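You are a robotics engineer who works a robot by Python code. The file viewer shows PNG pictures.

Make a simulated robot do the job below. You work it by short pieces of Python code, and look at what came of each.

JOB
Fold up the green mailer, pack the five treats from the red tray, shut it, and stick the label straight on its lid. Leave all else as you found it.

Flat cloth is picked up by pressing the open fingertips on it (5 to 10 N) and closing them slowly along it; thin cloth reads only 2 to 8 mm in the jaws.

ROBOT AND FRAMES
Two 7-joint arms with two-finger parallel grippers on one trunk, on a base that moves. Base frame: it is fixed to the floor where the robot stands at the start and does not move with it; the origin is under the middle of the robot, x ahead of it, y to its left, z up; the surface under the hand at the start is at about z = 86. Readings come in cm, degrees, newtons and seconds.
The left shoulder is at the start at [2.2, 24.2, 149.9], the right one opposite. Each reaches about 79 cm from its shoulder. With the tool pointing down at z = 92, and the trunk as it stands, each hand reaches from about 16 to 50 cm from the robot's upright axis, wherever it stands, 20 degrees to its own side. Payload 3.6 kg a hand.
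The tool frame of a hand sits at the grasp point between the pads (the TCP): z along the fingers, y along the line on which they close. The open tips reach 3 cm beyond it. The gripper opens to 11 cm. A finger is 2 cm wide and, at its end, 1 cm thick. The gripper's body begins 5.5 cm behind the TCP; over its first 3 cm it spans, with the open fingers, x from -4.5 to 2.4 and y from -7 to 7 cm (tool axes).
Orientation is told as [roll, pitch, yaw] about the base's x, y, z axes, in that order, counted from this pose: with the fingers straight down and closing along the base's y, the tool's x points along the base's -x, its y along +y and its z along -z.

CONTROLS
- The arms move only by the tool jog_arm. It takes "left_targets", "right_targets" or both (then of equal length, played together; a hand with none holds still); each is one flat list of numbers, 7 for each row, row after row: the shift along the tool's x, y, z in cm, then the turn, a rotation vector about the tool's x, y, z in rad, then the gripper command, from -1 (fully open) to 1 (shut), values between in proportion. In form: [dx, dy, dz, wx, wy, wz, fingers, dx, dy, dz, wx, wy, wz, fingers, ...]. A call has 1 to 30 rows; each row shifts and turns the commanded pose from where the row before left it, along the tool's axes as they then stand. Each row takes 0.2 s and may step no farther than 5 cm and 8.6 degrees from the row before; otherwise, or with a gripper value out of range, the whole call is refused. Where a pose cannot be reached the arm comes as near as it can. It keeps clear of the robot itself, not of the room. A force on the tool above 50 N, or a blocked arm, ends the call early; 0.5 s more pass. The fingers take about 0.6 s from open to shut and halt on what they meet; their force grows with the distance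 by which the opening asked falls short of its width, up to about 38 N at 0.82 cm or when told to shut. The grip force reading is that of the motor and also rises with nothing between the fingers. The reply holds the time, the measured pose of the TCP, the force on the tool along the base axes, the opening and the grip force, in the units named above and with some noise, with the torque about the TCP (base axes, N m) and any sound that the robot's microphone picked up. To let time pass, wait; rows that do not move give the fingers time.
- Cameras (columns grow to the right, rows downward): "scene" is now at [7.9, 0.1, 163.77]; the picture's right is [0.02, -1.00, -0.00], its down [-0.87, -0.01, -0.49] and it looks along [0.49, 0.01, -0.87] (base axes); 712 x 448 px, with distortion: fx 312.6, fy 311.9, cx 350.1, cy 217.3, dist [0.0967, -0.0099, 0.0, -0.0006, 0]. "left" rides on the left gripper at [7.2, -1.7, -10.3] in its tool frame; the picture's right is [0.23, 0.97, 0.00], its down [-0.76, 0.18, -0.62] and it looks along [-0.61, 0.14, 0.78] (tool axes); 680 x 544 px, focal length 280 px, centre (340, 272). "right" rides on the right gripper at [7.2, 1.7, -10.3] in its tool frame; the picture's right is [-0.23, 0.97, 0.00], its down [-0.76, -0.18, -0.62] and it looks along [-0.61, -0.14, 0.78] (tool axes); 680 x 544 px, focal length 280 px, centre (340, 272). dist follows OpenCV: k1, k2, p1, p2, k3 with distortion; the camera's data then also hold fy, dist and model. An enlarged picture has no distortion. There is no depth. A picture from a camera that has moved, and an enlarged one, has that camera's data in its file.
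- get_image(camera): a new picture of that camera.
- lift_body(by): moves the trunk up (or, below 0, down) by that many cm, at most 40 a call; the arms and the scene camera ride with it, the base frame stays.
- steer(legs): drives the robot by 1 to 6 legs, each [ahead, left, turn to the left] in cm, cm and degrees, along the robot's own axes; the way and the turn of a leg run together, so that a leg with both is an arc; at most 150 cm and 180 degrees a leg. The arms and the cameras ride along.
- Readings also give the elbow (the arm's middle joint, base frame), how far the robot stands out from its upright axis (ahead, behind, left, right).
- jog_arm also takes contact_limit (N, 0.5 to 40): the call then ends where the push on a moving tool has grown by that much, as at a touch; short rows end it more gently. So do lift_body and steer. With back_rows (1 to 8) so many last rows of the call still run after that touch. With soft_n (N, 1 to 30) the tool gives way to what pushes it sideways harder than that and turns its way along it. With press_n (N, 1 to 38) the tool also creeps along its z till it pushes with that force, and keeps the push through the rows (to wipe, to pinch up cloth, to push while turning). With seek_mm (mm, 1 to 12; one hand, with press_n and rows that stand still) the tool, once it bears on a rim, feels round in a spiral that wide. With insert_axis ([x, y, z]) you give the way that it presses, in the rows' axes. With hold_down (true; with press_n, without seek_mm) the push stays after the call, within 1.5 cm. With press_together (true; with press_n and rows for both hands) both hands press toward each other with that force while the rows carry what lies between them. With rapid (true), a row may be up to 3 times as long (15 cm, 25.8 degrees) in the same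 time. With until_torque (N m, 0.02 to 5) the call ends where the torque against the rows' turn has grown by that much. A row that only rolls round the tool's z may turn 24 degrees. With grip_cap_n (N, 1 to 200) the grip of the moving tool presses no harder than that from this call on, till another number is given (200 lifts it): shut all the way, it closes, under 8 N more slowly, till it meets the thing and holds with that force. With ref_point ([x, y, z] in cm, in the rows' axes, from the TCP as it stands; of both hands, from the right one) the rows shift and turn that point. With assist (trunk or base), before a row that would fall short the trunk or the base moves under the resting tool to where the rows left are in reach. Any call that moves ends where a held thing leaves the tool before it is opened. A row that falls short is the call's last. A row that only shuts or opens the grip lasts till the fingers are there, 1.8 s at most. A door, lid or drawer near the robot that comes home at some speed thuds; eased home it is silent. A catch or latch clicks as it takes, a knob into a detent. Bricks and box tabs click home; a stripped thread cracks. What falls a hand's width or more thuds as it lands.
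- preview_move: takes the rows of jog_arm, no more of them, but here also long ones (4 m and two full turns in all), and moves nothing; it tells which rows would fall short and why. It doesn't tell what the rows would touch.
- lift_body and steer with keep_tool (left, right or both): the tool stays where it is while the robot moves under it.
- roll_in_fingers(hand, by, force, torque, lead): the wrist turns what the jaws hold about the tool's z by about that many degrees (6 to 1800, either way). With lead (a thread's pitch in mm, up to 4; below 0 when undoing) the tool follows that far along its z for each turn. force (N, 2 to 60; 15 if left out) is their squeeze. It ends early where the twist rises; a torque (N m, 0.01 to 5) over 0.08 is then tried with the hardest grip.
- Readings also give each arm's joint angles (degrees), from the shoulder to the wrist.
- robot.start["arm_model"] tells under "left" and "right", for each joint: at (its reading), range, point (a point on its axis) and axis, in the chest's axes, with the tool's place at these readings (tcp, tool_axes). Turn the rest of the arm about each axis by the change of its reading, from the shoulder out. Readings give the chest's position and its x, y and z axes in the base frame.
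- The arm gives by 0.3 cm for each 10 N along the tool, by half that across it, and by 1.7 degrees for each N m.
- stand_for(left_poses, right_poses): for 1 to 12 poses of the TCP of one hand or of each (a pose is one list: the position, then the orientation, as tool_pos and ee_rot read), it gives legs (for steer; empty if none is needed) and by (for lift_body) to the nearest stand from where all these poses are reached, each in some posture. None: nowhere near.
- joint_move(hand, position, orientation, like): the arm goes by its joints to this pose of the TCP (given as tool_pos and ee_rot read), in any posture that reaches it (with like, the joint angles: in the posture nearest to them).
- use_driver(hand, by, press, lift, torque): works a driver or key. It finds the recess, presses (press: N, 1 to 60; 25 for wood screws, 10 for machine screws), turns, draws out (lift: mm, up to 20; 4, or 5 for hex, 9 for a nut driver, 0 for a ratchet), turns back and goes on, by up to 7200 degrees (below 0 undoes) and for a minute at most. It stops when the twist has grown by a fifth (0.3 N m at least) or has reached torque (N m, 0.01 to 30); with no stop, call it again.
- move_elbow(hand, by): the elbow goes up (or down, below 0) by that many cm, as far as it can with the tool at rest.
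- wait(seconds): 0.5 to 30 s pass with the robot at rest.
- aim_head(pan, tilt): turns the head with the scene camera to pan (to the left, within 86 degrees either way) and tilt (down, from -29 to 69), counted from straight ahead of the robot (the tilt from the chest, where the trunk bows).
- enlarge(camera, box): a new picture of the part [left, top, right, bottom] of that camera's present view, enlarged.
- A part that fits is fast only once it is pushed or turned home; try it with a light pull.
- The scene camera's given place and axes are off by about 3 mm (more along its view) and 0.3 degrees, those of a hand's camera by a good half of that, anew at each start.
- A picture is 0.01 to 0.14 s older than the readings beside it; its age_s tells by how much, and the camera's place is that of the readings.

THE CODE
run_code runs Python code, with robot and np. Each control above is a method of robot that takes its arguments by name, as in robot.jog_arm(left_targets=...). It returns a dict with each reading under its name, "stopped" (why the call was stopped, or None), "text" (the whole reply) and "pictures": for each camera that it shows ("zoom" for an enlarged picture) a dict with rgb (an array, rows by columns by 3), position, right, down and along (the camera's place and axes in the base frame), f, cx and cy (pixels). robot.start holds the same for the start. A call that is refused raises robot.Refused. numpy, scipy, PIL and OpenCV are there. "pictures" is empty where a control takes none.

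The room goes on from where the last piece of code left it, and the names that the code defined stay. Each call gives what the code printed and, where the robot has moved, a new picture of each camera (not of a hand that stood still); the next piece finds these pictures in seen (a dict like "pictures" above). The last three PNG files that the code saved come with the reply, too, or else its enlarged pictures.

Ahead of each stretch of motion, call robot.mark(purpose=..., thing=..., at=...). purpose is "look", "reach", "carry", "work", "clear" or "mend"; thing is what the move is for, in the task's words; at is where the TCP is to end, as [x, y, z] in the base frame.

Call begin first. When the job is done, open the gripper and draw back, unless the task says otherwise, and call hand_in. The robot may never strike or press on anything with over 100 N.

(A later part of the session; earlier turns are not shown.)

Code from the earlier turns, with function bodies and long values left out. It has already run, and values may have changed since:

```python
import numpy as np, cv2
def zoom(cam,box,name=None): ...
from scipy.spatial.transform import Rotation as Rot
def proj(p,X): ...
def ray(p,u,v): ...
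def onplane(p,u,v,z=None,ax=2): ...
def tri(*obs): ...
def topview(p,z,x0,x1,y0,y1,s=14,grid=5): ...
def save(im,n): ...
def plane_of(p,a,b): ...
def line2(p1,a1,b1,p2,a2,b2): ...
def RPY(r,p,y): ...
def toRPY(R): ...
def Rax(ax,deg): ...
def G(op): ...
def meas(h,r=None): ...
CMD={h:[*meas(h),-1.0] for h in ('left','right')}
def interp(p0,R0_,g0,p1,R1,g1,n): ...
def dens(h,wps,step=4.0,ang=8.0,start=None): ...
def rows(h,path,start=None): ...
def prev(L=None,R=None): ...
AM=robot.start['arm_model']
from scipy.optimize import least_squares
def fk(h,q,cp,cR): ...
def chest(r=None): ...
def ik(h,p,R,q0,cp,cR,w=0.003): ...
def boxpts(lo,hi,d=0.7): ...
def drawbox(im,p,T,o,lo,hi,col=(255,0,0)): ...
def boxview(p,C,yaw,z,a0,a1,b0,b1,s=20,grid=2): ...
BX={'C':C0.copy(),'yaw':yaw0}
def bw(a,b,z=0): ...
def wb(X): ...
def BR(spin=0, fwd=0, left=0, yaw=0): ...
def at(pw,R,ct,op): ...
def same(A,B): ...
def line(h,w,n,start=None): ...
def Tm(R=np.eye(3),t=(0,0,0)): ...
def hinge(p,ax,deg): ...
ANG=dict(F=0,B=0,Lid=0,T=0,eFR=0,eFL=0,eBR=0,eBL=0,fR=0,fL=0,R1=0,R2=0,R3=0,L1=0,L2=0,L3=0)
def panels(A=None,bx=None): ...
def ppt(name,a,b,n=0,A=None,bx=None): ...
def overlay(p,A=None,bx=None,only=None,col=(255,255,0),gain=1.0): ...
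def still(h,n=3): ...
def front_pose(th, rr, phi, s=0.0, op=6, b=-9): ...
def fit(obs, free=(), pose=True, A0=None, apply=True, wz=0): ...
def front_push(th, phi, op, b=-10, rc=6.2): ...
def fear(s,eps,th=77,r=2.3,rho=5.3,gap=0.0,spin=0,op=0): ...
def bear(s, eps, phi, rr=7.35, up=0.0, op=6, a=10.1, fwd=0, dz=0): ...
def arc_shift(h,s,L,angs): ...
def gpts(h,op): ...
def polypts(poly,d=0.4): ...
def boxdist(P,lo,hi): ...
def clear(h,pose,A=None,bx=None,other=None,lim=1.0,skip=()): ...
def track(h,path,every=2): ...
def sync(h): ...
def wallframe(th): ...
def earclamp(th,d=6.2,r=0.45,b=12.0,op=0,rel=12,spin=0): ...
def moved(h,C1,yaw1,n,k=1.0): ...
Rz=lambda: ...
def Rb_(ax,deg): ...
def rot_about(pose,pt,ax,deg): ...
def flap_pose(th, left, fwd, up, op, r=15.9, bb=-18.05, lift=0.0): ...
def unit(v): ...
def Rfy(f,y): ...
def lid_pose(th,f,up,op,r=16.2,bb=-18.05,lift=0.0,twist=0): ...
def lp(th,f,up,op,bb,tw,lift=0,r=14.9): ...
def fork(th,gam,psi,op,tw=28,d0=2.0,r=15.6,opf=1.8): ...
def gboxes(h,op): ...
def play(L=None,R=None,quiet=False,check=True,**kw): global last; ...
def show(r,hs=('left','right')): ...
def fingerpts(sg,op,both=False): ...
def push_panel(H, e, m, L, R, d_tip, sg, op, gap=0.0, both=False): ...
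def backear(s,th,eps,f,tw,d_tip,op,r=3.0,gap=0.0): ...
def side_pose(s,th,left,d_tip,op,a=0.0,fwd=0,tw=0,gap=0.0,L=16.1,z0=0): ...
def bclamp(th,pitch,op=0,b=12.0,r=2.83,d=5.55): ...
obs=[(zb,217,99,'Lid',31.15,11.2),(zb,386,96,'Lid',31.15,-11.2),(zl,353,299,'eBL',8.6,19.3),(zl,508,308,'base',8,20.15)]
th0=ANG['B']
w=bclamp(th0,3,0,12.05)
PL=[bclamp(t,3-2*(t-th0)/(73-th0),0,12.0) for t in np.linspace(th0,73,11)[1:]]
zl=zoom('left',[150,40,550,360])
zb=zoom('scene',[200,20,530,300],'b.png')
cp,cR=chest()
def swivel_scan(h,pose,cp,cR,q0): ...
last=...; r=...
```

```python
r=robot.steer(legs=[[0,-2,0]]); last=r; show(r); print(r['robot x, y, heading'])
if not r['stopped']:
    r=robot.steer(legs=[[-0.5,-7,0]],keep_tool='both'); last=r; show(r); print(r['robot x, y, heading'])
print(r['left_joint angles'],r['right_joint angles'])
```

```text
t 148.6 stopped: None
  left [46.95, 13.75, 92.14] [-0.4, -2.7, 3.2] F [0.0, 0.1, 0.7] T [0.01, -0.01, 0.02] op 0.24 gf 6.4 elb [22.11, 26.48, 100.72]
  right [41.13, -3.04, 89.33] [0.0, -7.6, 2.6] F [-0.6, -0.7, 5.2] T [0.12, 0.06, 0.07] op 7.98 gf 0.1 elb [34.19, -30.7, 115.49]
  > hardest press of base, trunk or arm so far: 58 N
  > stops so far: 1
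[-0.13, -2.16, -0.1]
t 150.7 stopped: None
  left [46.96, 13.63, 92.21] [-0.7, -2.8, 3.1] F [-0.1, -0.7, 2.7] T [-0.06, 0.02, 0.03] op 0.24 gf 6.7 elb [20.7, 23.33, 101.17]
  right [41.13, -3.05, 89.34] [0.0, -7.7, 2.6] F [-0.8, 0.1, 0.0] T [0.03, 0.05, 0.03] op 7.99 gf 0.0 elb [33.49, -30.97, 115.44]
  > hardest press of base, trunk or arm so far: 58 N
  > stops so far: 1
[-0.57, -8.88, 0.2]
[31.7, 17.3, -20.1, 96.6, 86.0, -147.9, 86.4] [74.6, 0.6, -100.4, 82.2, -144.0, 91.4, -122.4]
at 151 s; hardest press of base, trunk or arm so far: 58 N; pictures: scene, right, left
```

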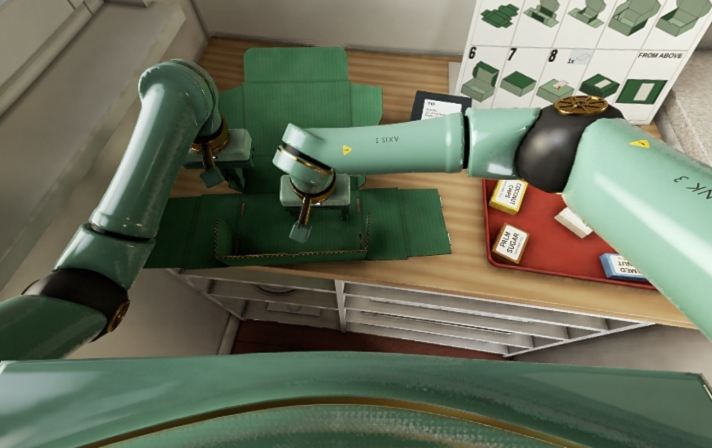

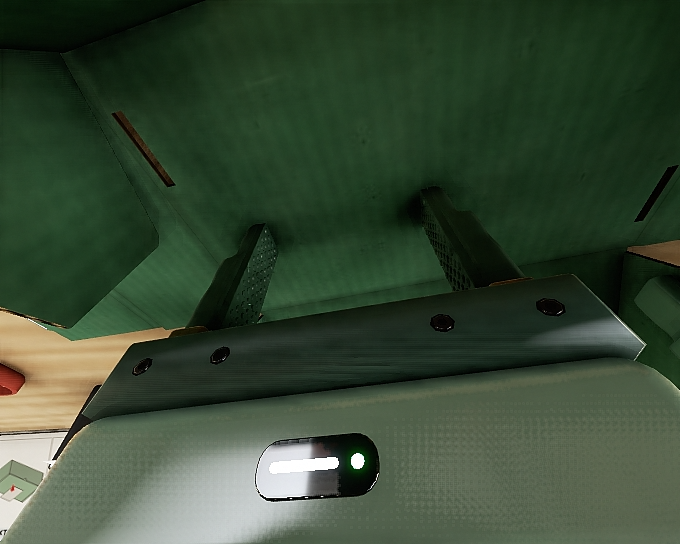

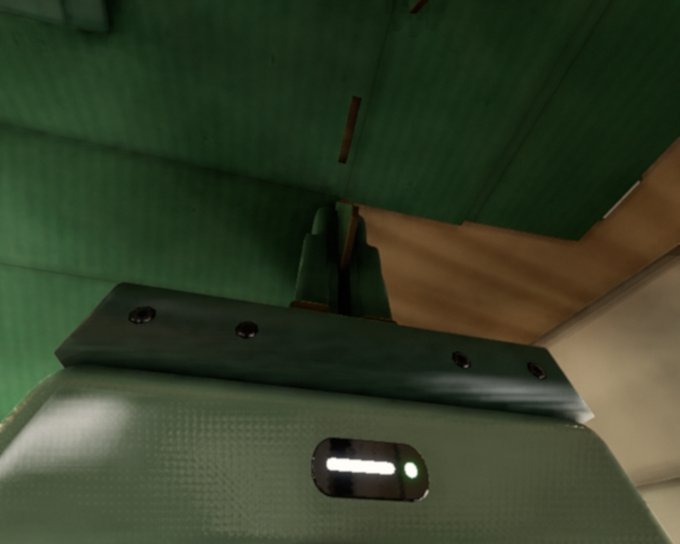

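```python
import inspect
S=robot.get_image(camera='scene')['pictures']['scene']
Lc=robot.get_image(camera='left')['pictures']['left']
Rc=robot.get_image(camera='right')['pictures']['right']
bx={'C':np.array([39.6,1.3,86.22]),'yaw':3.1}
save(cv2.resize(overlay(S,bx=bx),None,fx=2,fy=2,interpolation=cv2.INTER_CUBIC),'s.png')
save(overlay(Lc,bx=bx),'l.png'); save(overlay(Rc,bx=bx),'r.png')
```

```text
at 151 s; hardest press of base, trunk or arm so far: 58 N; pictures: s.png, l.png, r.png
```

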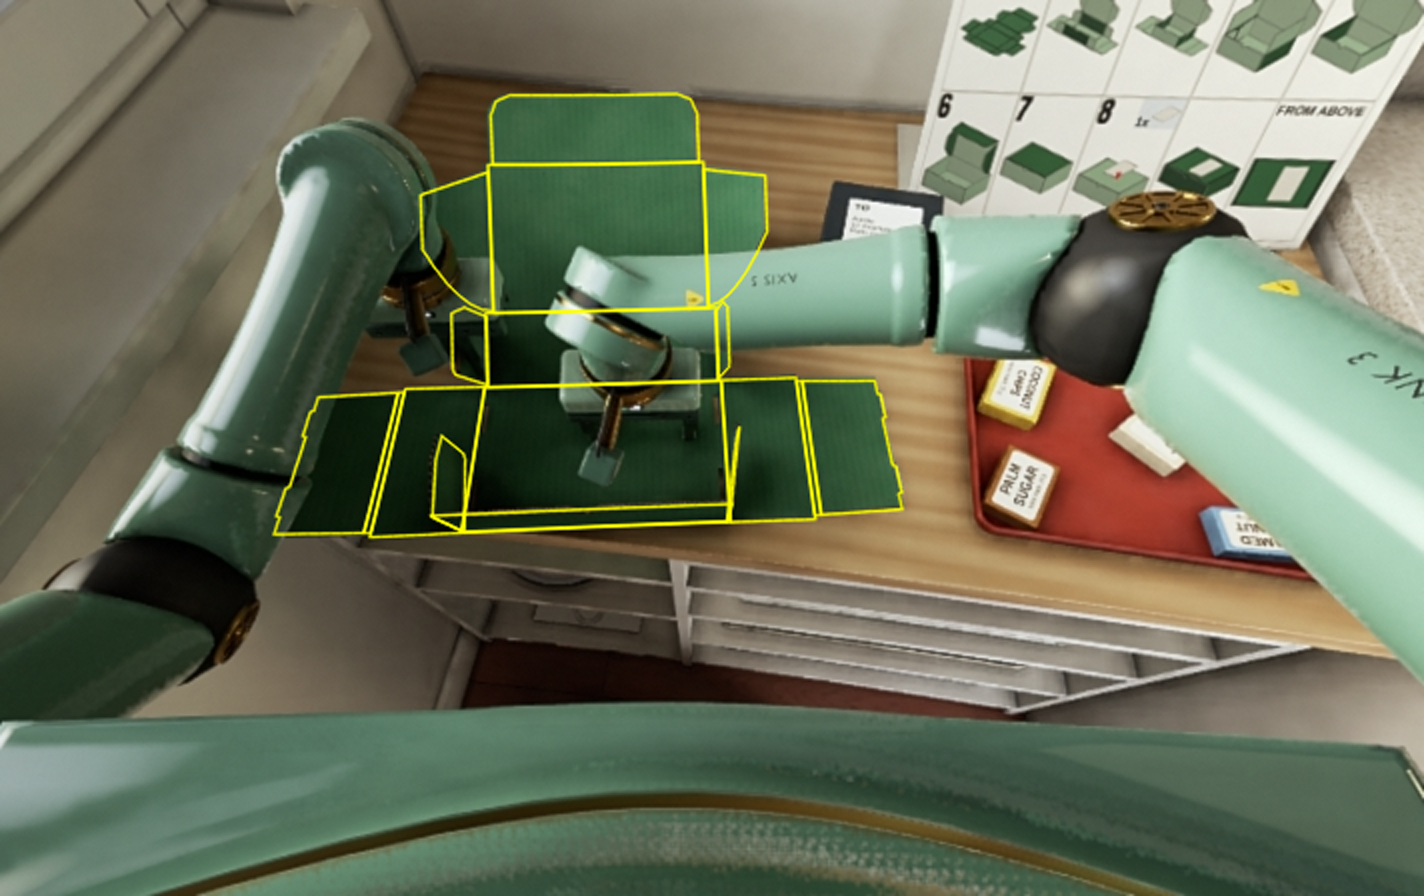

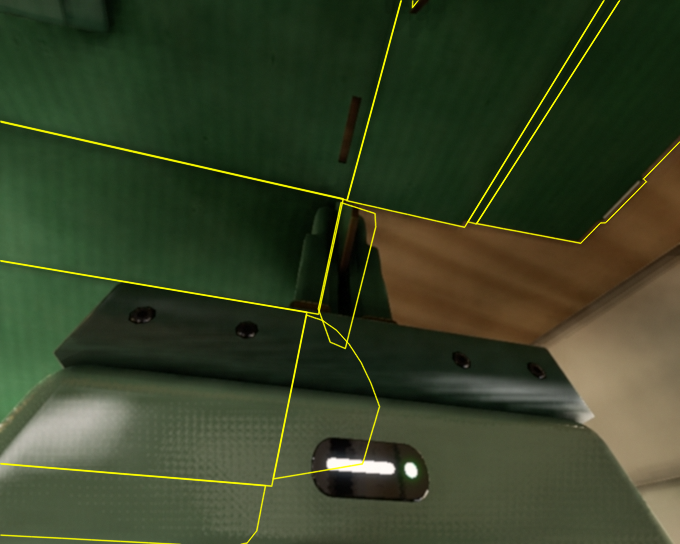

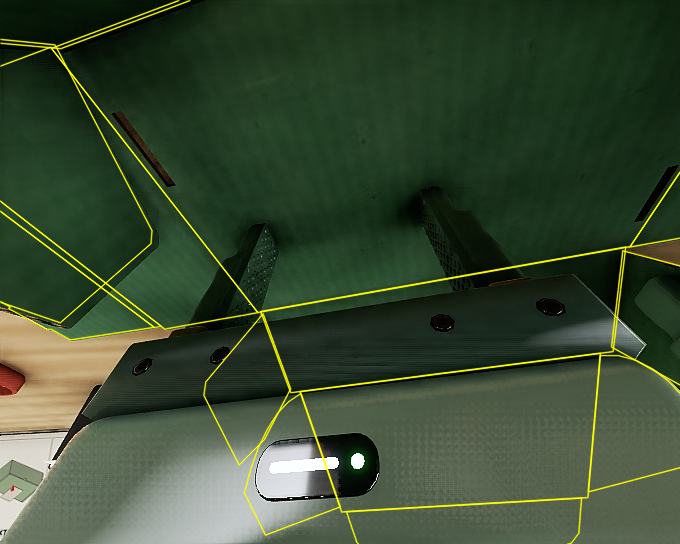

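```python
BX.update(bx)
Z1=zoom('scene',[340,160,470,280]); Z2=zoom('scene',[125,170,255,290]); Z3=zoom('scene',[200,30,400,200])
for i,Z in enumerate((Z1,Z2,Z3)):
    im=overlay(Z,gain=1.8); raw=np.clip(Z['rgb']*1.8,0,255).astype(np.uint8)
    save((0.35*im+0.65*raw).astype(np.uint8),f'z{i}.png'); print(Z['rgb'].shape)
```

```text
(449, 712, 3)
(449, 712, 3)
(449, 712, 3)
at 151 s; hardest press of base, trunk or arm so far: 58 N; pictures: z0.png, z1.png, z2.png
```

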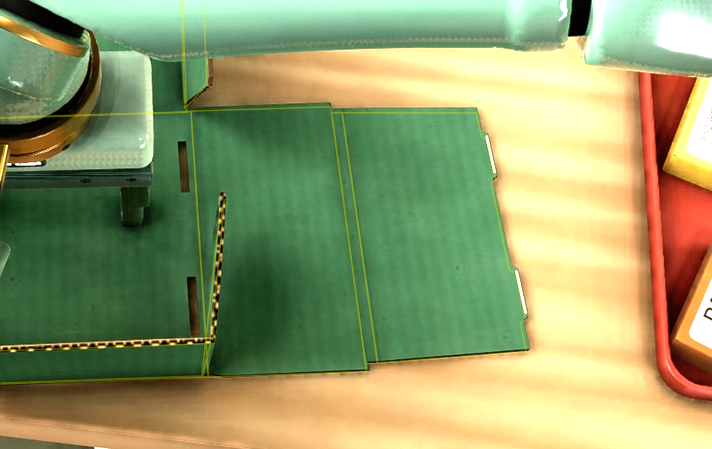

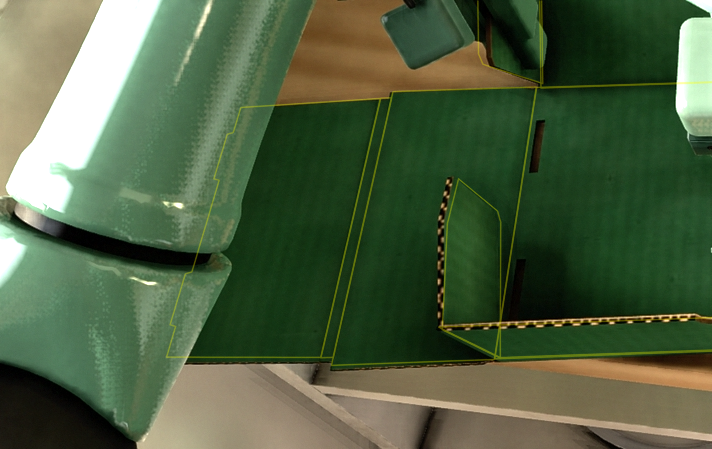

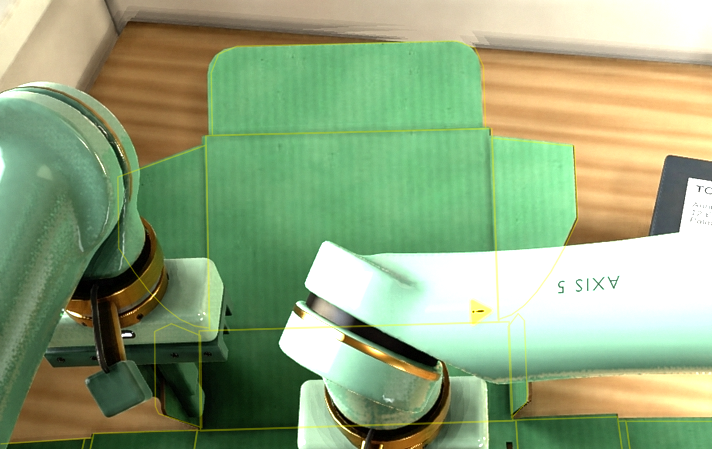

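```python
obs=[(Z1,330,102,'R1',7.93,-20.05),(Z1,368,369,'R1',-7.93,-20.05),(Z1,477,107.5,'R3',7.2,-28.15),(Z1,528,349,'R3',-7.2,-28.15),
(Z2,390,91,'L1',7.93,20.05),(Z2,331,366,'L1',-7.93,20.05),(Z3,202,135,'Lid',31,11.15),(Z3,491,128,'Lid',31,-11.15),(Z2,441,326,'F',-15.5,11.95),(Z1,213,340,'F',-15.5,-11.95)]
fit(obs,free=('B','F'))
sync('left'); sync('right'); CMD['left'][2]=1.0; CMD['right'][2]=G(8)
print(wb(meas('left')[0]), wb(bclamp(ANG['B'],2.8)[0]), wb(meas('right')[0]))
cp,cR=chest()
for dz in (0,9,14):
    print('dz',dz)
    q=np.array(last['left_joint angles'])
    for th,pit in ((26,2.8),(50,2),(73,1),(85,18)):
        w=bclamp(th,pit); q,e,ea=ik('left',w[0],w[1],q,cp+[0,0,dz],cR); print(th,q.round(0),round(e,1),fk('left',q,cp+[0,0,dz],cR)[2][3].round(0))
print(AM['left']['range'],AM['right']['range'])
```

```text
C [39.64  1.26 86.22] yaw 3.44 {'B': np.float64(25.8), 'F': np.float64(79.4)} res [0.11 0.06 0.14 0.1  0.13 0.07 0.12 0.12 0.02 0.02]
[ 8.04706437 11.91286898  5.99      ] [ 8.08408163 12.          6.12843657] [ 1.22754681 -4.38760587  3.12      ]
dz 0
26 [  32.   17.  -21.   97.   87. -149.   88.] 0.0 [ 21.  23. 101.]
50 [  29.   20.  -22.  102.   91. -151.   93.] 0.0 [ 19.  25. 101.]
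73 [  25.   21.  -22.  105.   90. -150.   93.] 0.0 [ 17.  25. 100.]
85 [  16.   27.  -26.  116.   61. -120.   78.] 0.0 [12. 28. 99.]
dz 9
26 [  29.   19.  -26.   85.   66. -119.   67.] 0.0 [ 19.  24. 109.]
50 [  25.   20.  -26.   90.   67. -121.   70.] 0.0 [ 17.  25. 109.]
73 [  21.   21.  -26.   92.   66. -120.   70.] 0.0 [ 16.  25. 108.]
85 [ 12.  26. -30. 103.  45. -96.  66.] 0.0 [ 11.  28. 108.]
dz 14
26 [  29.   19.  -30.   76.   59. -105.   60.] 0.0 [ 19.  24. 114.]
50 [  25.   20.  -30.   81.   60. -107.   62.] 0.0 [ 17.  24. 113.]
73 [  22.   21.  -31.   83.   59. -106.   63.] 0.0 [ 16.  25. 113.]
85 [ 13.  25. -34.  93.  39. -84.  62.] 0.0 [ 11.  27. 112.]
[[-66.0, 170.0], [-23.0, 147.0], [-147.0, 147.0], [2.0, 144.0], [-164.0, 164.0], [-164.0, 164.0], [-172.0, 172.0]] [[-66.0, 170.0], [-23.0, 147.0], [-147.0, 147.0], [2.0, 144.0], [-164.0, 164.0], [-164.0, 164.0], [-172.0, 172.0]]
at 151 s; hardest press of base, trunk or arm so far: 58 N; pictures: none, as the robot has not moved
```

```python
robot.mark(purpose='work',thing='mailer back wall',at=[float(v) for v in meas('left')[0]])
r=robot.lift_body(by=9,keep_tool='both'); last=r; show(r)
print(r['left_joint angles'],r['right_joint angles'],r['chest position'])
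sync('left'); sync('right')
```

```text
t 152.7 stopped: None
  left [46.98, 13.64, 92.16] [-0.5, -2.8, 3.1] F [0.9, -0.4, 0.6] T [-0.02, -0.05, 0.06] op 0.24 gf 6.7 elb [18.34, 22.51, 109.8]
  right [41.13, -3.03, 89.33] [0.0, -7.7, 2.6] F [1.3, -0.9, 3.6] T [-0.01, -0.03, 0.03] op 7.99 gf 0.2 elb [29.22, -27.97, 119.73]
  > hardest press of base, trunk or arm so far: 58 N
  > stops so far: 1
[27.9, 16.1, -24.2, 80.2, 62.9, -117.3, 62.7] [61.9, -4.4, -102.2, 63.1, -144.6, 79.2, -126.9] [0.89, -9.03, 135.89]
at 153 s; hardest press of base, trunk or arm so far: 58 N; pictures: scene
```

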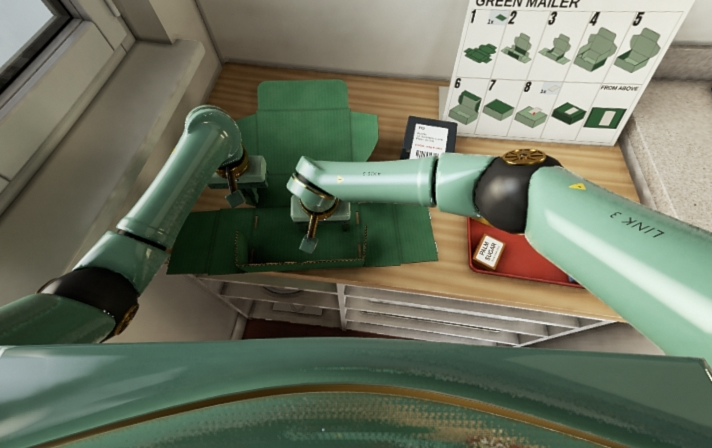

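```python
for th in (26,40,55,73):
    w=bclamp(th,2.8 if th<30 else 1.5)
    print(th,'L',clear('left',w,A={'B':th,'eBL':90},other=tuple(CMD['right']),skip=('eBL',)))
    print('   R',clear('right',tuple(CMD['right']),A={'B':th},skip=('base',)))
r=play(R=still('right',5),press_n=36,hold_down=True)
print(r['left_force'],r['left_tool_pos'])
```

```text
26 L []
   R [('f+', 'table', 0.1), ('f-', 'table', 0.1)]
40 L []
   R [('f+', 'table', 0.1), ('f-', 'table', 0.1)]
55 L []
   R [('f+', 'table', 0.1), ('f-', 'table', 0.1)]
73 L []
   R [('f+', 'table', 0.1), ('f-', 'table', 0.1)]
t 154.0 stopped: None
  right [41.15, -3.03, 89.29] [0.0, -7.1, 2.6] F [-6.9, -7.4, 36.9] T [-0.18, 0.44, 0.01] op 7.99 gf 0.0 elb [29.02, -27.89, 119.65]
  > hardest press of base, trunk or arm so far: 58 N
  > stops so far: 1
[2.1, 2.1, -0.2] [46.78, 13.66, 92.13]
at 154 s; hardest press of base, trunk or arm so far: 58 N; pictures: scene
```

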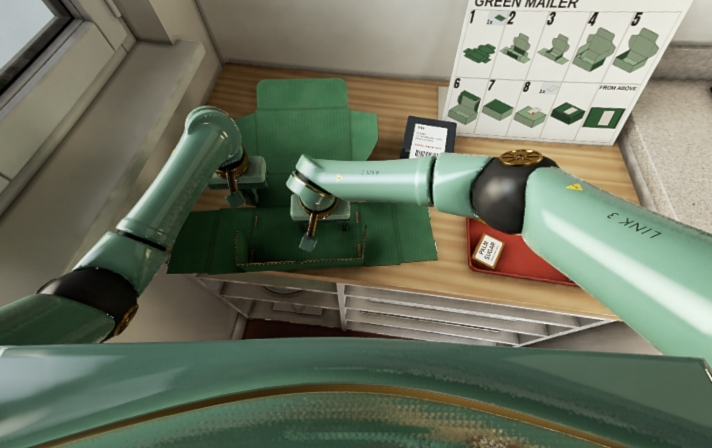

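```python
ts=np.linspace(29,73,12)
Lp=[bclamp(t,2.8-1.8*(t-26)/47,0,11.95) for t in ts]
track('left',Lp,every=4)
robot.mark(purpose='work',thing='mailer back wall',at=[float(v) for v in Lp[-1][0]])
r=play(L=Lp+[Lp[-1]]*2)
print(r['right_force'],r['left_joint angles'])
```

```text
0 [  28.   16.  -24.   81.   63. -118.   64.] 0.0 elbow [ 18.  23. 110.] wrist [ 46.  14. 111.]
4 [  25.   17.  -24.   84.   64. -120.   66.] 0.0 elbow [ 17.  23. 109.] wrist [ 44.  14. 111.]
8 [  22.   17.  -24.   87.   64. -121.   67.] 0.0 elbow [ 16.  23. 108.] wrist [ 43.  13. 110.]
11 [  21.   18.  -24.   88.   64. -120.   67.] 0.0 elbow [ 15.  23. 108.] wrist [ 42.  13. 109.]
t 156.9 stopped: None
  left [42.26, 13.38, 90.67] [-0.1, -1.7, 3.4] F [2.9, -0.7, 4.4] T [0.06, -0.17, -0.03] op 0.29 gf 7.0 elb [14.89, 23.46, 108.4]
  > hardest press of base, trunk or arm so far: 58 N
  > stops so far: 1
[-6.3, -7.8, 34.7] [20.4, 17.9, -24.1, 88.6, 63.5, -119.5, 66.8]
at 157 s; hardest press of base, trunk or arm so far: 58 N; pictures: scene, left
```

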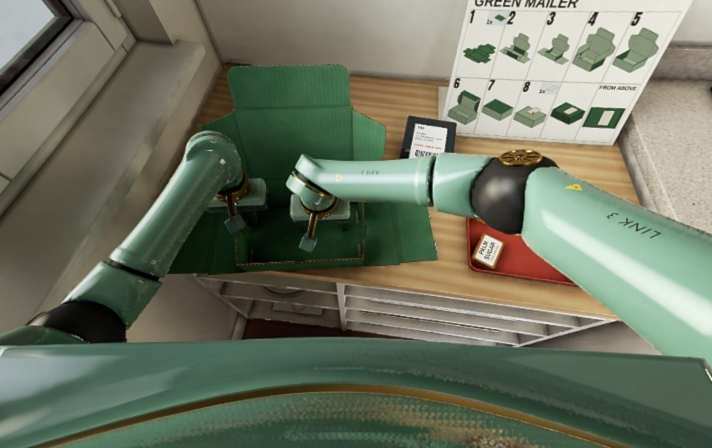

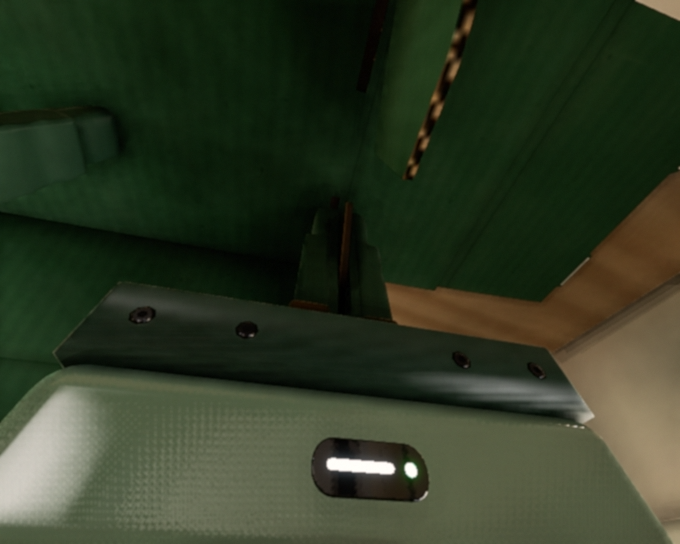

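```python
Z=zoom('scene',[150,50,450,290]); 
im=overlay(Z,A={'B':65,'eBL':90},gain=1.8); raw=np.clip(Z['rgb']*1.8,0,255).astype(np.uint8)
save(cv2.resize((0.4*im+0.6*raw).astype(np.uint8),None,fx=2,fy=2,interpolation=cv2.INTER_CUBIC),'z0.png')
ZL=zoom('left',[220,100,480,340]); save(np.clip(ZL['rgb']*2.5,0,255).astype(np.uint8),'z1.png'); print(ZL['rgb'].shape)
```

```text
(544, 680, 3)
at 157 s; hardest press of base, trunk or arm so far: 58 N; pictures: z0.png, z1.png
```

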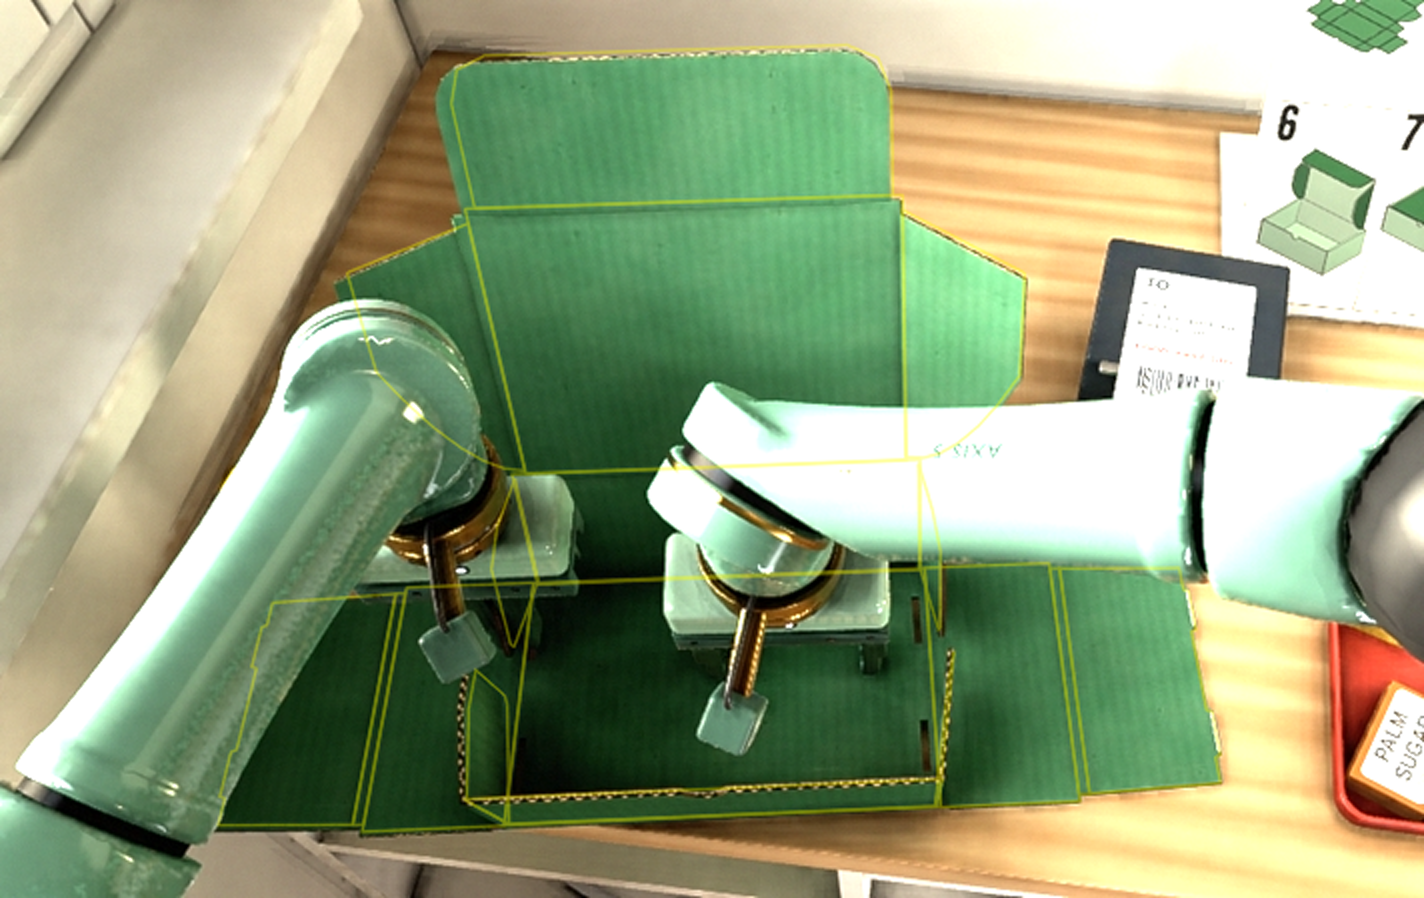

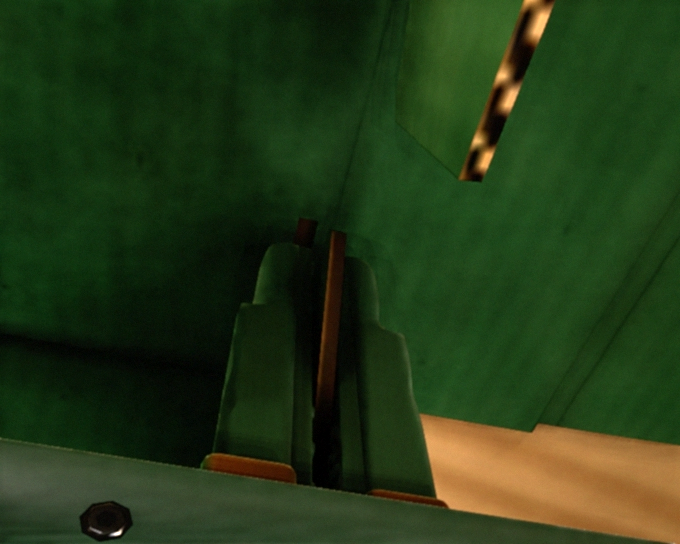

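```python
Z1=zoom('scene',[330,170,460,290]); Z2=zoom('scene',[150,180,280,290]); Z3=zoom('scene',[200,50,400,180])
for i,Z in enumerate((Z1,Z2,Z3)):
    im=overlay(Z,A={'B':65,'eBL':90},gain=1.8); raw=np.clip(Z['rgb']*1.8,0,255).astype(np.uint8)
    save((0.25*im+0.75*raw).astype(np.uint8),f'z{i}.png')
```

```text
at 157 s; hardest press of base, trunk or arm so far: 58 N; pictures: z0.png, z1.png, z2.png
```

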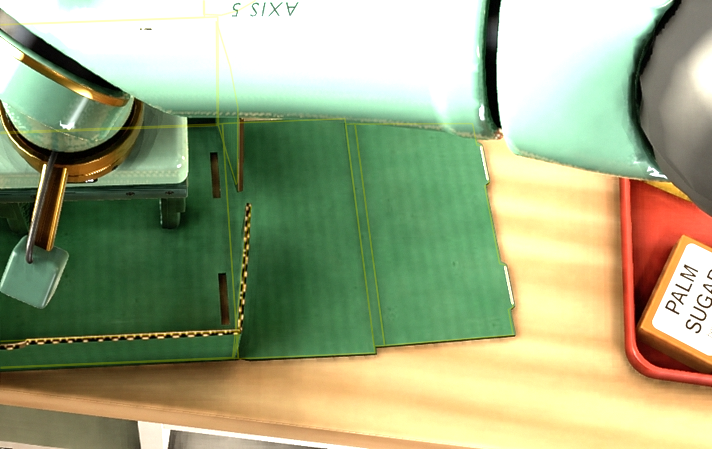

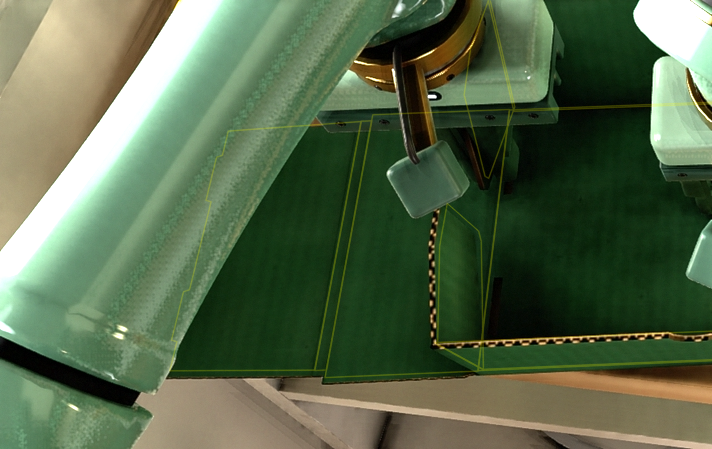

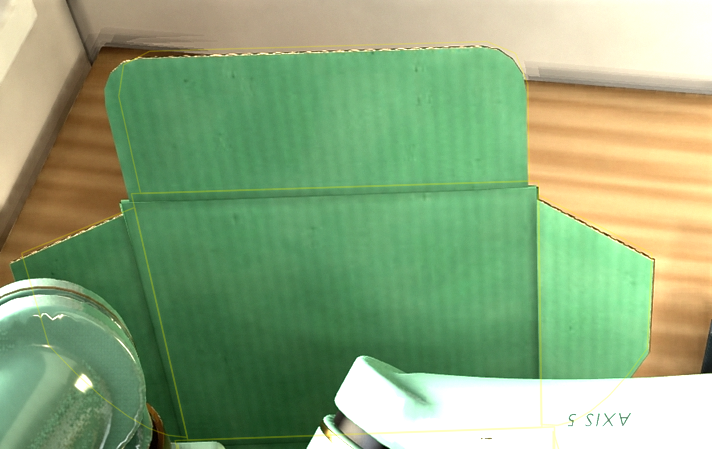

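```python
obs=[(Z1,376,353,'R1',-7.93,-20.05),(Z1,514,335,'R3',-7.2,-28.15),(Z2,323,380,'L1',-7.93,20.05),(Z3,121,201,'Lid',31,11.15),(Z3,538,186,'Lid',31,-11.15),(Z2,434,345,'F',-15.5,11.95),(Z1,241,331,'F',-15.5,-11.95),(Z3,654,260,'fR',27.9,-18),(Z3,11,262,'fL',27.9,18),(Z1,240,191,'eBR',8.6,-19.3)]
fit(obs,free=('B','F','fR','eBR'),A0={'B':66}); ANG['eBL']=90
print(wb(meas('left')[0]))
print('ear tip', tri((ZL,338,232),(Z2,484,188)), ppt('eBL',8.6,19.3))
```

```text
C [39.51  1.28 86.22] yaw 3.71 {'B': np.float64(67.9), 'F': np.float64(79.8), 'fR': np.float64(24.9), 'eBR': np.float64(82.6)} res [0.07 0.07 0.08 0.14 0.13 0.   0.06 0.05 0.09 0.18]
[ 3.52489711 11.89837053  4.45      ]
ear tip (array([39.66, 12.98, 90.19]), [0.06, 0.06]) [40.09718918 13.21141425 89.55830162]
at 157 s; hardest press of base, trunk or arm so far: 58 N; pictures: none, as the robot has not moved
```

```python
sync('left'); 
p,R=meas('left'); P0=(bw(*[wb(p)[0],11.92,wb(p)[2]-0.08]),BR(fwd=1.4),1.0)
HB=(7.95,0,-0.1)
def LB(B): return rot_about(P0,HB,(0,-1,0),B-68)
def tipz(w,op=0.24):
    Q=fingerpts(1,op,True)@w[1].T+w[0]; return Q[:,2].min()-86.22
for B in (68,76,80,82,83,84): print(B,wb(LB(B)[0]).round(2),round(tipz(LB(B)),2),clear('left',LB(B),A={'B':B},other=tuple(CMD['right']),skip=('eBL',)),clear('right',tuple(CMD['right']),A={'B':B},skip=('base',)))
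Lp=[P0]*3+[LB(b) for b in (71,74,77,80,80)]
robot.mark(purpose='work',thing='mailer back wall',at=[float(v) for v in Lp[-1][0]])
r=play(L=Lp,grip_cap_n=200)
print(r['right_force'],r['left_joint angles'])
```

```text
68 [ 3.52 11.92  4.37] 1.35 [] [('f+', 'table', -1.0), ('f-', 'table', -1.0)]
76 [ 2.95 11.92  3.71] 0.59 [('f+', 'base', 0.7), ('f-', 'base', 0.7), ('f+', 'L1', 0.7), ('f-', 'L1', 0.7), ('f+', 'table', 0.8), ('f-', 'table', 0.8)] [('f+', 'table', -1.0), ('f-', 'table', -1.0)]
80 [ 2.69 11.92  3.35] 0.2 [('f+', 'base', 0.3), ('f-', 'base', 0.3), ('f+', 'L1', 0.3), ('f-', 'L1', 0.4), ('f+', 'table', 0.4), ('f-', 'table', 0.4)] [('f+', 'table', -1.0), ('f-', 'table', -1.0)]
82 [ 2.57 11.92  3.17] 0.01 [('f+', 'base', 0.1), ('f-', 'base', 0.1), ('f+', 'L1', 0.1), ('f-', 'L1', 0.3), ('f+', 'table', 0.2), ('f-', 'table', 0.2)] [('f+', 'table', -1.0), ('f-', 'table', -1.0)]
83 [ 2.52 11.92  3.07] -0.09 [('f+', 'base', 0.0), ('f-', 'base', 0.0), ('body', 'eFL', 0.8), ('f+', 'L1', 0.0), ('f-', 'L1', 0.3), ('f+', 'table', 0.1), ('f-', 'table', 0.1)] [('f+', 'table', -1.0), ('f-', 'table', -1.0)]
84 [ 2.46 11.92  2.98] -0.18 [('f+', 'base', -0.1), ('f-', 'base', -0.1), ('body', 'eFL', 0.6), ('f+', 'L1', -0.1), ('f-', 'L1', 0.3), ('f+', 'table', 0.0), ('f-', 'table', 0.0)] [('f+', 'table', -1.0), ('f-', 'table', -1.0)]
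t 158.6 stopped: None
  left [41.48, 13.31, 89.78] [-0.1, -12.9, 3.6] F [1.4, -0.2, 1.1] T [0.05, -0.02, -0.04] op 0.23 gf 38.2 elb [11.19, 25.41, 107.32]
  > hardest press of base, trunk or arm so far: 58 N
  > stops so far: 1
[-7.5, -5.7, 35.3] [13.4, 21.5, -26.5, 96.6, 50.3, -103.7, 63.2]
at 159 s; hardest press of base, trunk or arm so far: 58 N; pictures: scene, left
```

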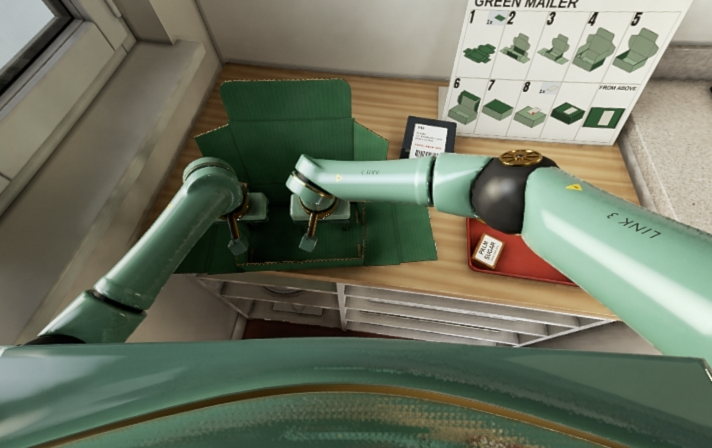

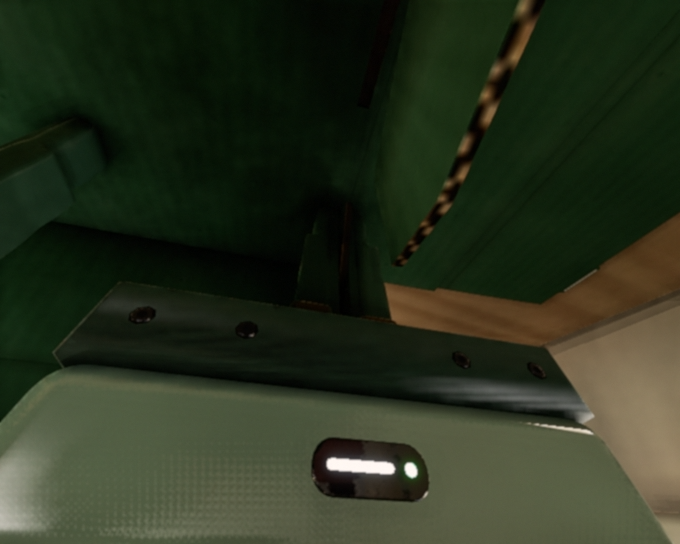

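```python
Z3=zoom('scene',[180,60,420,210]); Z1=zoom('scene',[330,170,460,290])
for i,Z in enumerate((Z1,Z3)):
    im=overlay(Z,A={'B':80},gain=2.2); raw=np.clip(Z['rgb']*2.2,0,255).astype(np.uint8)
    save((0.3*im+0.7*raw).astype(np.uint8),f'z{i}.png')
def RS(s,left,tw=0,fwd=0): return BR(left=-s*left,fwd=fwd)@Rax([0,0,1],tw)
def shut_pose(s,th,left,a=0.0,tw=0,u=2.2,z0=0,gap=0.0):
    # shut fingers behind the side panel; s=-1 right side, +1 left side
    t=np.radians(th); e=np.array([0,s*np.cos(t),np.sin(t)]); m=np.array([0,-s*np.sin(t),np.cos(t)])
    R=RS(s,left,tw); Rb=Rz().T@R; sg=-s
    if th<90-left: d=16.0-(Rb@np.array([0,sg*1.05,-u]))@e
    else: d=16.0-u-(Rb@np.array([0,sg*1.05,0]))@e
    return push_panel(np.array([a,s*12.25,-0.1+z0]),e,m,16.0,R,d,sg,0.0,gap,both=True)
for tw in (0,20):
    pth=[shut_pose(-1,th,l,0,tw) for th,l in ((12,40),(20,44),(30,48),(40,50),(50,50),(60,50),(70,50),(80,50),(90,50))]
    print('tw',tw); track('right',dens('right',[pth[0]])+pth,every=2)
for w in pth: print(wb(w[0]).round(1))
```

```text
tw 0
0 [  60.    4.  -99.   69. -142.   73. -129.] 0.0 elbow [ 29. -33. 119.] wrist [ 39.  -8. 107.]
2 [  56.   22.  -93.   80. -133.   62. -138.] 0.0 elbow [ 27. -42. 118.] wrist [ 40. -19. 107.]
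4 [  50.   35.  -85.   81. -113.   54. -160.] 0.0 elbow [ 23. -49. 118.] wrist [ 41. -30. 105.]
6 [  53.   45.  -91.   83.  -90.   45. -172.] 1.1 elbow [ 21. -53. 121.] wrist [ 42. -40. 103.]
8 [  52.   47.  -86.   87.  -90.   47. -172.] 1.2 elbow [ 21. -54. 121.] wrist [ 42. -40. 105.]
10 [  48.   48.  -76.   92.  -90.   52. -172.] 1.1 elbow [ 20. -55. 120.] wrist [ 42. -39. 108.]
12 [  49.   45.  -74.   94.  -90.   56. -172.] 0.4 elbow [ 21. -54. 120.] wrist [ 42. -35. 111.]
14 [  51.   41.  -75.   94.  -92.   55. -167.] 0.0 elbow [ 22. -52. 120.] wrist [ 42. -31. 113.]
15 [  52.   38.  -75.   94.  -95.   54. -163.] 0.0 elbow [ 23. -50. 119.] wrist [ 41. -29. 113.]
tw 20
0 [  59.    4.  -98.   68. -142.   73. -128.] 0.0 elbow [ 29. -33. 118.] wrist [ 40.  -8. 107.]
2 [  55.   21.  -91.   78. -132.   64. -133.] 0.0 elbow [ 27. -42. 118.] wrist [ 41. -19. 106.]
4 [  49.   34.  -81.   80. -114.   58. -148.] 0.0 elbow [ 23. -48. 117.] wrist [ 42. -30. 105.]
6 [  43.   42.  -74.   73.  -90.   59. -172.] 0.0 elbow [ 20. -52. 117.] wrist [ 42. -40. 103.]
8 [  42.   43.  -70.   76.  -90.   61. -172.] 0.2 elbow [ 19. -53. 117.] wrist [ 42. -41. 104.]
10 [  40.   44.  -64.   84.  -89.   65. -170.] 0.0 elbow [ 19. -53. 118.] wrist [ 42. -39. 108.]
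12 [  43.   43.  -65.   91.  -93.   63. -158.] 0.0 elbow [ 20. -53. 118.] wrist [ 42. -36. 111.]
14 [  45.   39.  -66.   94.  -99.   61. -148.] 0.0 elbow [ 21. -51. 118.] wrist [ 42. -31. 113.]
15 [  46.   37.  -67.   94. -102.   60. -144.] 0.0 elbow [ 22. -50. 117.] wrist [ 41. -29. 113.]
[ -0.  -29.4   2.2]
[  0.  -28.9   4.4]
[ -0.  -27.6   7.3]
[  0.  -26.    9.6]
[  0.  -24.4  11.4]
[  0.  -22.4  12.8]
[  0.  -20.3  13.9]
[  0.  -17.9  14.6]
[  0.  -15.5  14.9]
at 159 s; hardest press of base, trunk or arm so far: 58 N; pictures: z0.png, z1.png
```

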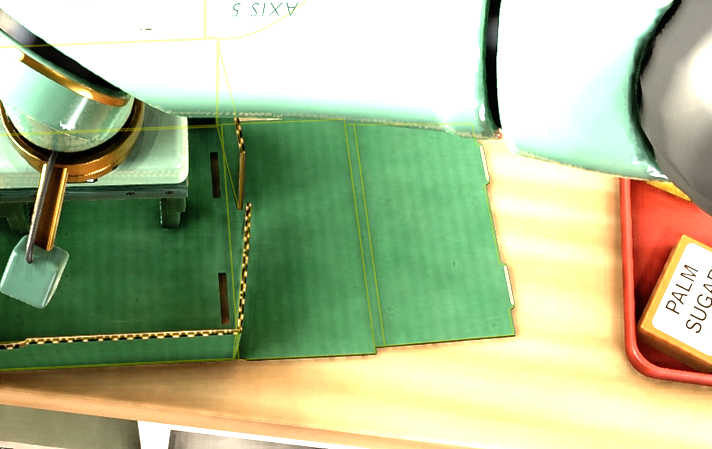

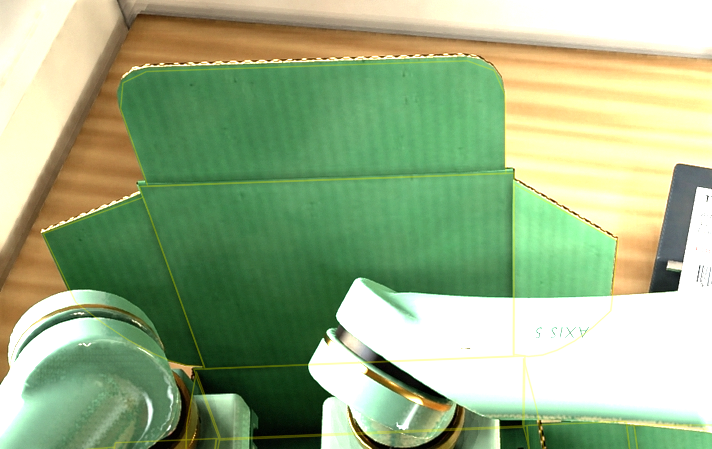

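```python
ANG['B']=79.3
def shut_pose(s,th,left,a=0.0,tw=0,u=2.2,z0=0,gap=0.0,fwd=0):
    t=np.radians(th); e=np.array([0,s*np.cos(t),np.sin(t)]); m=np.array([0,-s*np.sin(t),np.cos(t)])
    R=RS(s,left,tw,fwd); Rb=Rz().T@R; sg=-s
    if th<90-left: d=16.0-(Rb@np.array([0,sg*1.05,-u]))@e
    else: d=16.0-u-(Rb@np.array([0,sg*1.05,0]))@e
    return push_panel(np.array([a,s*12.25,-0.1+z0]),e,m,16.0,R,d,sg,0.0,gap,both=True)
def track2(h,path,q=None,dz=0):
    q=np.array(last[h+'_joint angles'] if q is None else q); cp,cR=chest(); Q=[];E=[];EL=[]
    for w in path:
        q,e,ea=ik(h,w[0],w[1],q,cp+[0,0,dz],cR); Q.append(q);E.append(e+ea/10);EL.append(fk(h,q,cp+[0,0,dz],cR)[2][3])
    return np.array(Q),np.array(E),np.array(EL)
for fwd in (0,15,25):
  for tw in (0,15,30):
    pth=[shut_pose(-1,th,l,0,tw,fwd=fwd) for th,l in ((12,40),(20,42),(30,44),(40,45),(50,45),(70,45),(90,45))]
    Q,E,EL=track2('right',dens('right',[pth[0]])+pth)
    print(fwd,tw,'min',Q.min(0).round(0),'max',Q.max(0).round(0),'err',E.max().round(1),'elb y',EL[:,1].min().round(0), 'q12',Q[-7].round(0))
```

```text
0 0 min [  50.    4.  -99.   69. -142.   45. -172.] max [  60.   48.  -80.   96.  -90.   73. -129.] err 1.8 elb y -55.0 q12 [  53.   45.  -91.   83.  -90.   45. -172.]
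0 15 min [  45.    4.  -99.   68. -142.   56. -172.] max [  59.   46.  -74.   96.  -88.   73. -128.] err 0.5 elb y -54.0 q12 [  46.   43.  -78.   76.  -90.   56. -172.]
0 30 min [  41.    4.  -98.   67. -141.   60. -163.] max [  59.   45.  -67.   96.  -93.   74. -127.] err 0.0 elb y -53.0 q12 [  41.   41.  -69.   72.  -94.   62. -163.]
15 0 min [  46.    5. -100.   71. -145.   26. -172.] max [  60.   52.  -85.  105.  -90.   72. -127.] err 1.3 elb y -56.0 q12 [  53.   49.  -97.   89.  -90.   26. -172.]
15 15 min [  41.    5.  -99.   70. -144.   38. -172.] max [  59.   51.  -73.  105.  -90.   72. -126.] err 0.4 elb y -56.0 q12 [  41.   48.  -79.   85.  -90.   38. -172.]
15 30 min [  36.    5.  -99.   70. -144.   43. -163.] max [  59.   50.  -68.  105.  -92.   73. -123.] err 0.0 elb y -55.0 q12 [  36.   46.  -69.   82.  -93.   43. -163.]
25 0 min [  51.    5. -101.   72. -148.   12. -172.] max [  60.   54.  -86.  109.  -90.   72. -125.] err 0.9 elb y -57.0 q12 [  53.   51. -101.   91.  -90.   12. -172.]
25 15 min [  39.    5. -100.   72. -147.   24. -172.] max [  59.   53.  -74.  109.  -90.   72. -123.] err 0.4 elb y -57.0 q12 [  39.   50.  -80.   89.  -90.   24. -172.]
25 30 min [  33.    5.  -99.   71. -146.   30. -165.] max [  59.   53.  -70.  109.  -89.   72. -120.] err 0.0 elb y -56.0 q12 [  33.   49.  -70.   87.  -90.   30. -165.]
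at 159 s; hardest press of base, trunk or arm so far: 58 N; pictures: none, as the robot has not moved
```

```python
def low_pose(s,bfront,left,tw,a=0.0,zlow=0.45,fwd=0):
    # shut fingers: foremost point at |b|=bfront, lowest point zlow above the table
    R=RS(s,left,tw,fwd); Q=fingerpts(1,0.0,True)@(Rz().T@R).T
    tip=(Rz().T@R)@np.array([0,0,3.])
    return (bw(a-tip[0], s*bfront-(Q[:,1].max() if s<0 else Q[:,1].min()), -0.19+zlow-Q[:,2].min()),R,1.0)
sync('right'); p0,R0,_=CMD['right']; pm,_=meas('right')
pre=low_pose(-1,29.9,40,30)
wps=[(pm+[0,0,4.5],R0,G(6),5),(bw(0.5,-6,12.5),RS(-1,6,6,4),G(2)),(bw(0,-15,14.2),RS(-1,16,14),1.0),(bw(0,-26,12),RS(-1,30,24),1.0),(pre[0]+Rz()@np.array([0,-0.2,5]),RS(-1,38,30),1.0),(pre[0],pre[1],1.0,2.0)]
Rp=dens('right',wps); print(len(Rp),wb(pre[0]))
L80=tuple(CMD['left'])
def LR(w,rho): return rot_about(w,(0,12.2,-0.19),(-1,0,0),rho)
n=len(Rp); Lp=[L80]*(n-8)+[LR(L80,7.5*k/6) for k in range(1,7)]+[LR(L80,7.5)]*2
for i,w in enumerate(Rp): print(i,wb(w[0]).round(1),clear('right',w,A={'R1':0 if i<n-8 else min(16,16*(i-n+9)/6)},other=Lp[i],lim=1.5))
Q,E,EL=track2('right',Rp); print(Q[-1].round(0),E.max())
Q,E,EL=track2('left',Lp[-8:]); print(Q[-1].round(0),E.max(),EL[-1].round(0))
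prev(Lp,Rp);
```

```text
15 [ 3.57140299e-15 -3.28747990e+01  3.43619753e+00]
0 [ 1.5 -4.3  4.8] []
1 [ 1.4 -4.4  7.6] []
2 [ 0.9 -5.2 10. ] []
3 [ 0.5 -6.  12.5] []
4 [ 0.3 -9.  13.1] []
5 [  0.2 -12.   13.6] []
6 [ -0.  -15.   14.2] []
7 [  0.  -18.7  13.5] []
8 [ -0.  -22.3  12.7] []
9 [  0. -26.  12.] []
10 [ -0.  -29.5  10.2] []
11 [  0.  -33.1   8.4] []
12 [  0.  -33.    6.8] []
13 [  0.  -32.9   5.1] []
14 [  0.  -32.9   3.4] [('u-', 'tray', 1.3), ('body', 'treats', 0.0), ('lump', 'treats', 1.0), ('f+', 'table', 1.0), ('f-', 'table', 0.5)]
[  42.   45.  -69.   73.  -91.   65. -167.] 0.0007552834553873071
[ 11.  24. -23.  97.  55. -96.  58.] 8.581432888828671e-05 [ 10.  27. 108.]
every row is in reach
at 159 s; hardest press of base, trunk or arm so far: 58 N; pictures: scene
```

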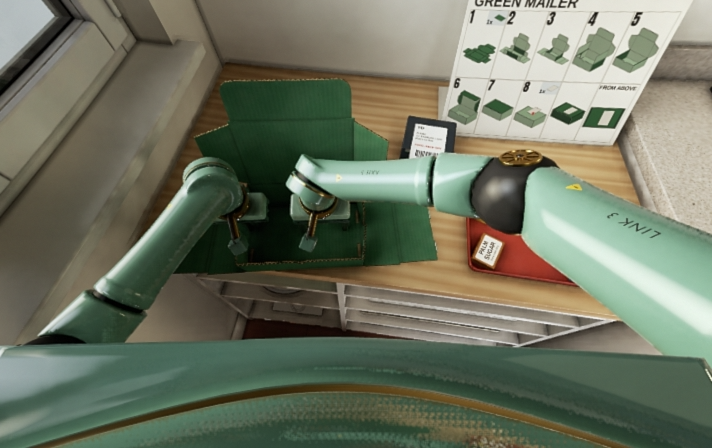

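```python
pre=low_pose(-1,29.7,40,30,zlow=1.2)
wps=[(pm+[0,0,4.5],R0,G(6),5),(bw(0.5,-6,12.5),RS(-1,6,6,4),G(2)),(bw(0,-15,14.2),RS(-1,16,14),1.0),(bw(0,-26,12.5),RS(-1,30,24),1.0),(pre[0]+Rz()@np.array([0,-0.2,5]),RS(-1,38,30),1.0),(pre[0],pre[1],1.0,2.0)]
Rp=dens('right',wps); n=len(Rp)
Lp=[L80]*(n-8)+[LR(L80,7.5*k/6) for k in range(1,7)]+[LR(L80,7.5)]*2
robot.mark(purpose='reach',thing='mailer right side panel',at=[float(v) for v in pre[0]])
r=play(Lp,Rp)
print(r['right_joint angles'],r['left_joint angles'])
```

```text
t 162.5 stopped: None
  left [41.46, 13.82, 89.75] [-7.2, -13.0, 5.1] F [-1.0, 0.6, 5.2] T [0.21, -0.11, -0.09] op 0.23 gf 37.9 elb [10.21, 26.62, 107.84]
  right [41.42, -31.4, 90.06] [36.1, 18.4, -20.1] F [-0.8, 0.3, -0.5] T [-0.02, -0.03, 0.03] op 0.0 gf 28.5 elb [19.15, -53.47, 118.62]
  > hardest press of base, trunk or arm so far: 58 N
  > stops so far: 1
[42.6, 46.1, -71.2, 74.8, -90.1, 63.1, -165.8] [11.4, 23.8, -23.3, 97.4, 55.4, -97.5, 58.5]
at 163 s; hardest press of base, trunk or arm so far: 58 N; pictures: scene, right, left
```

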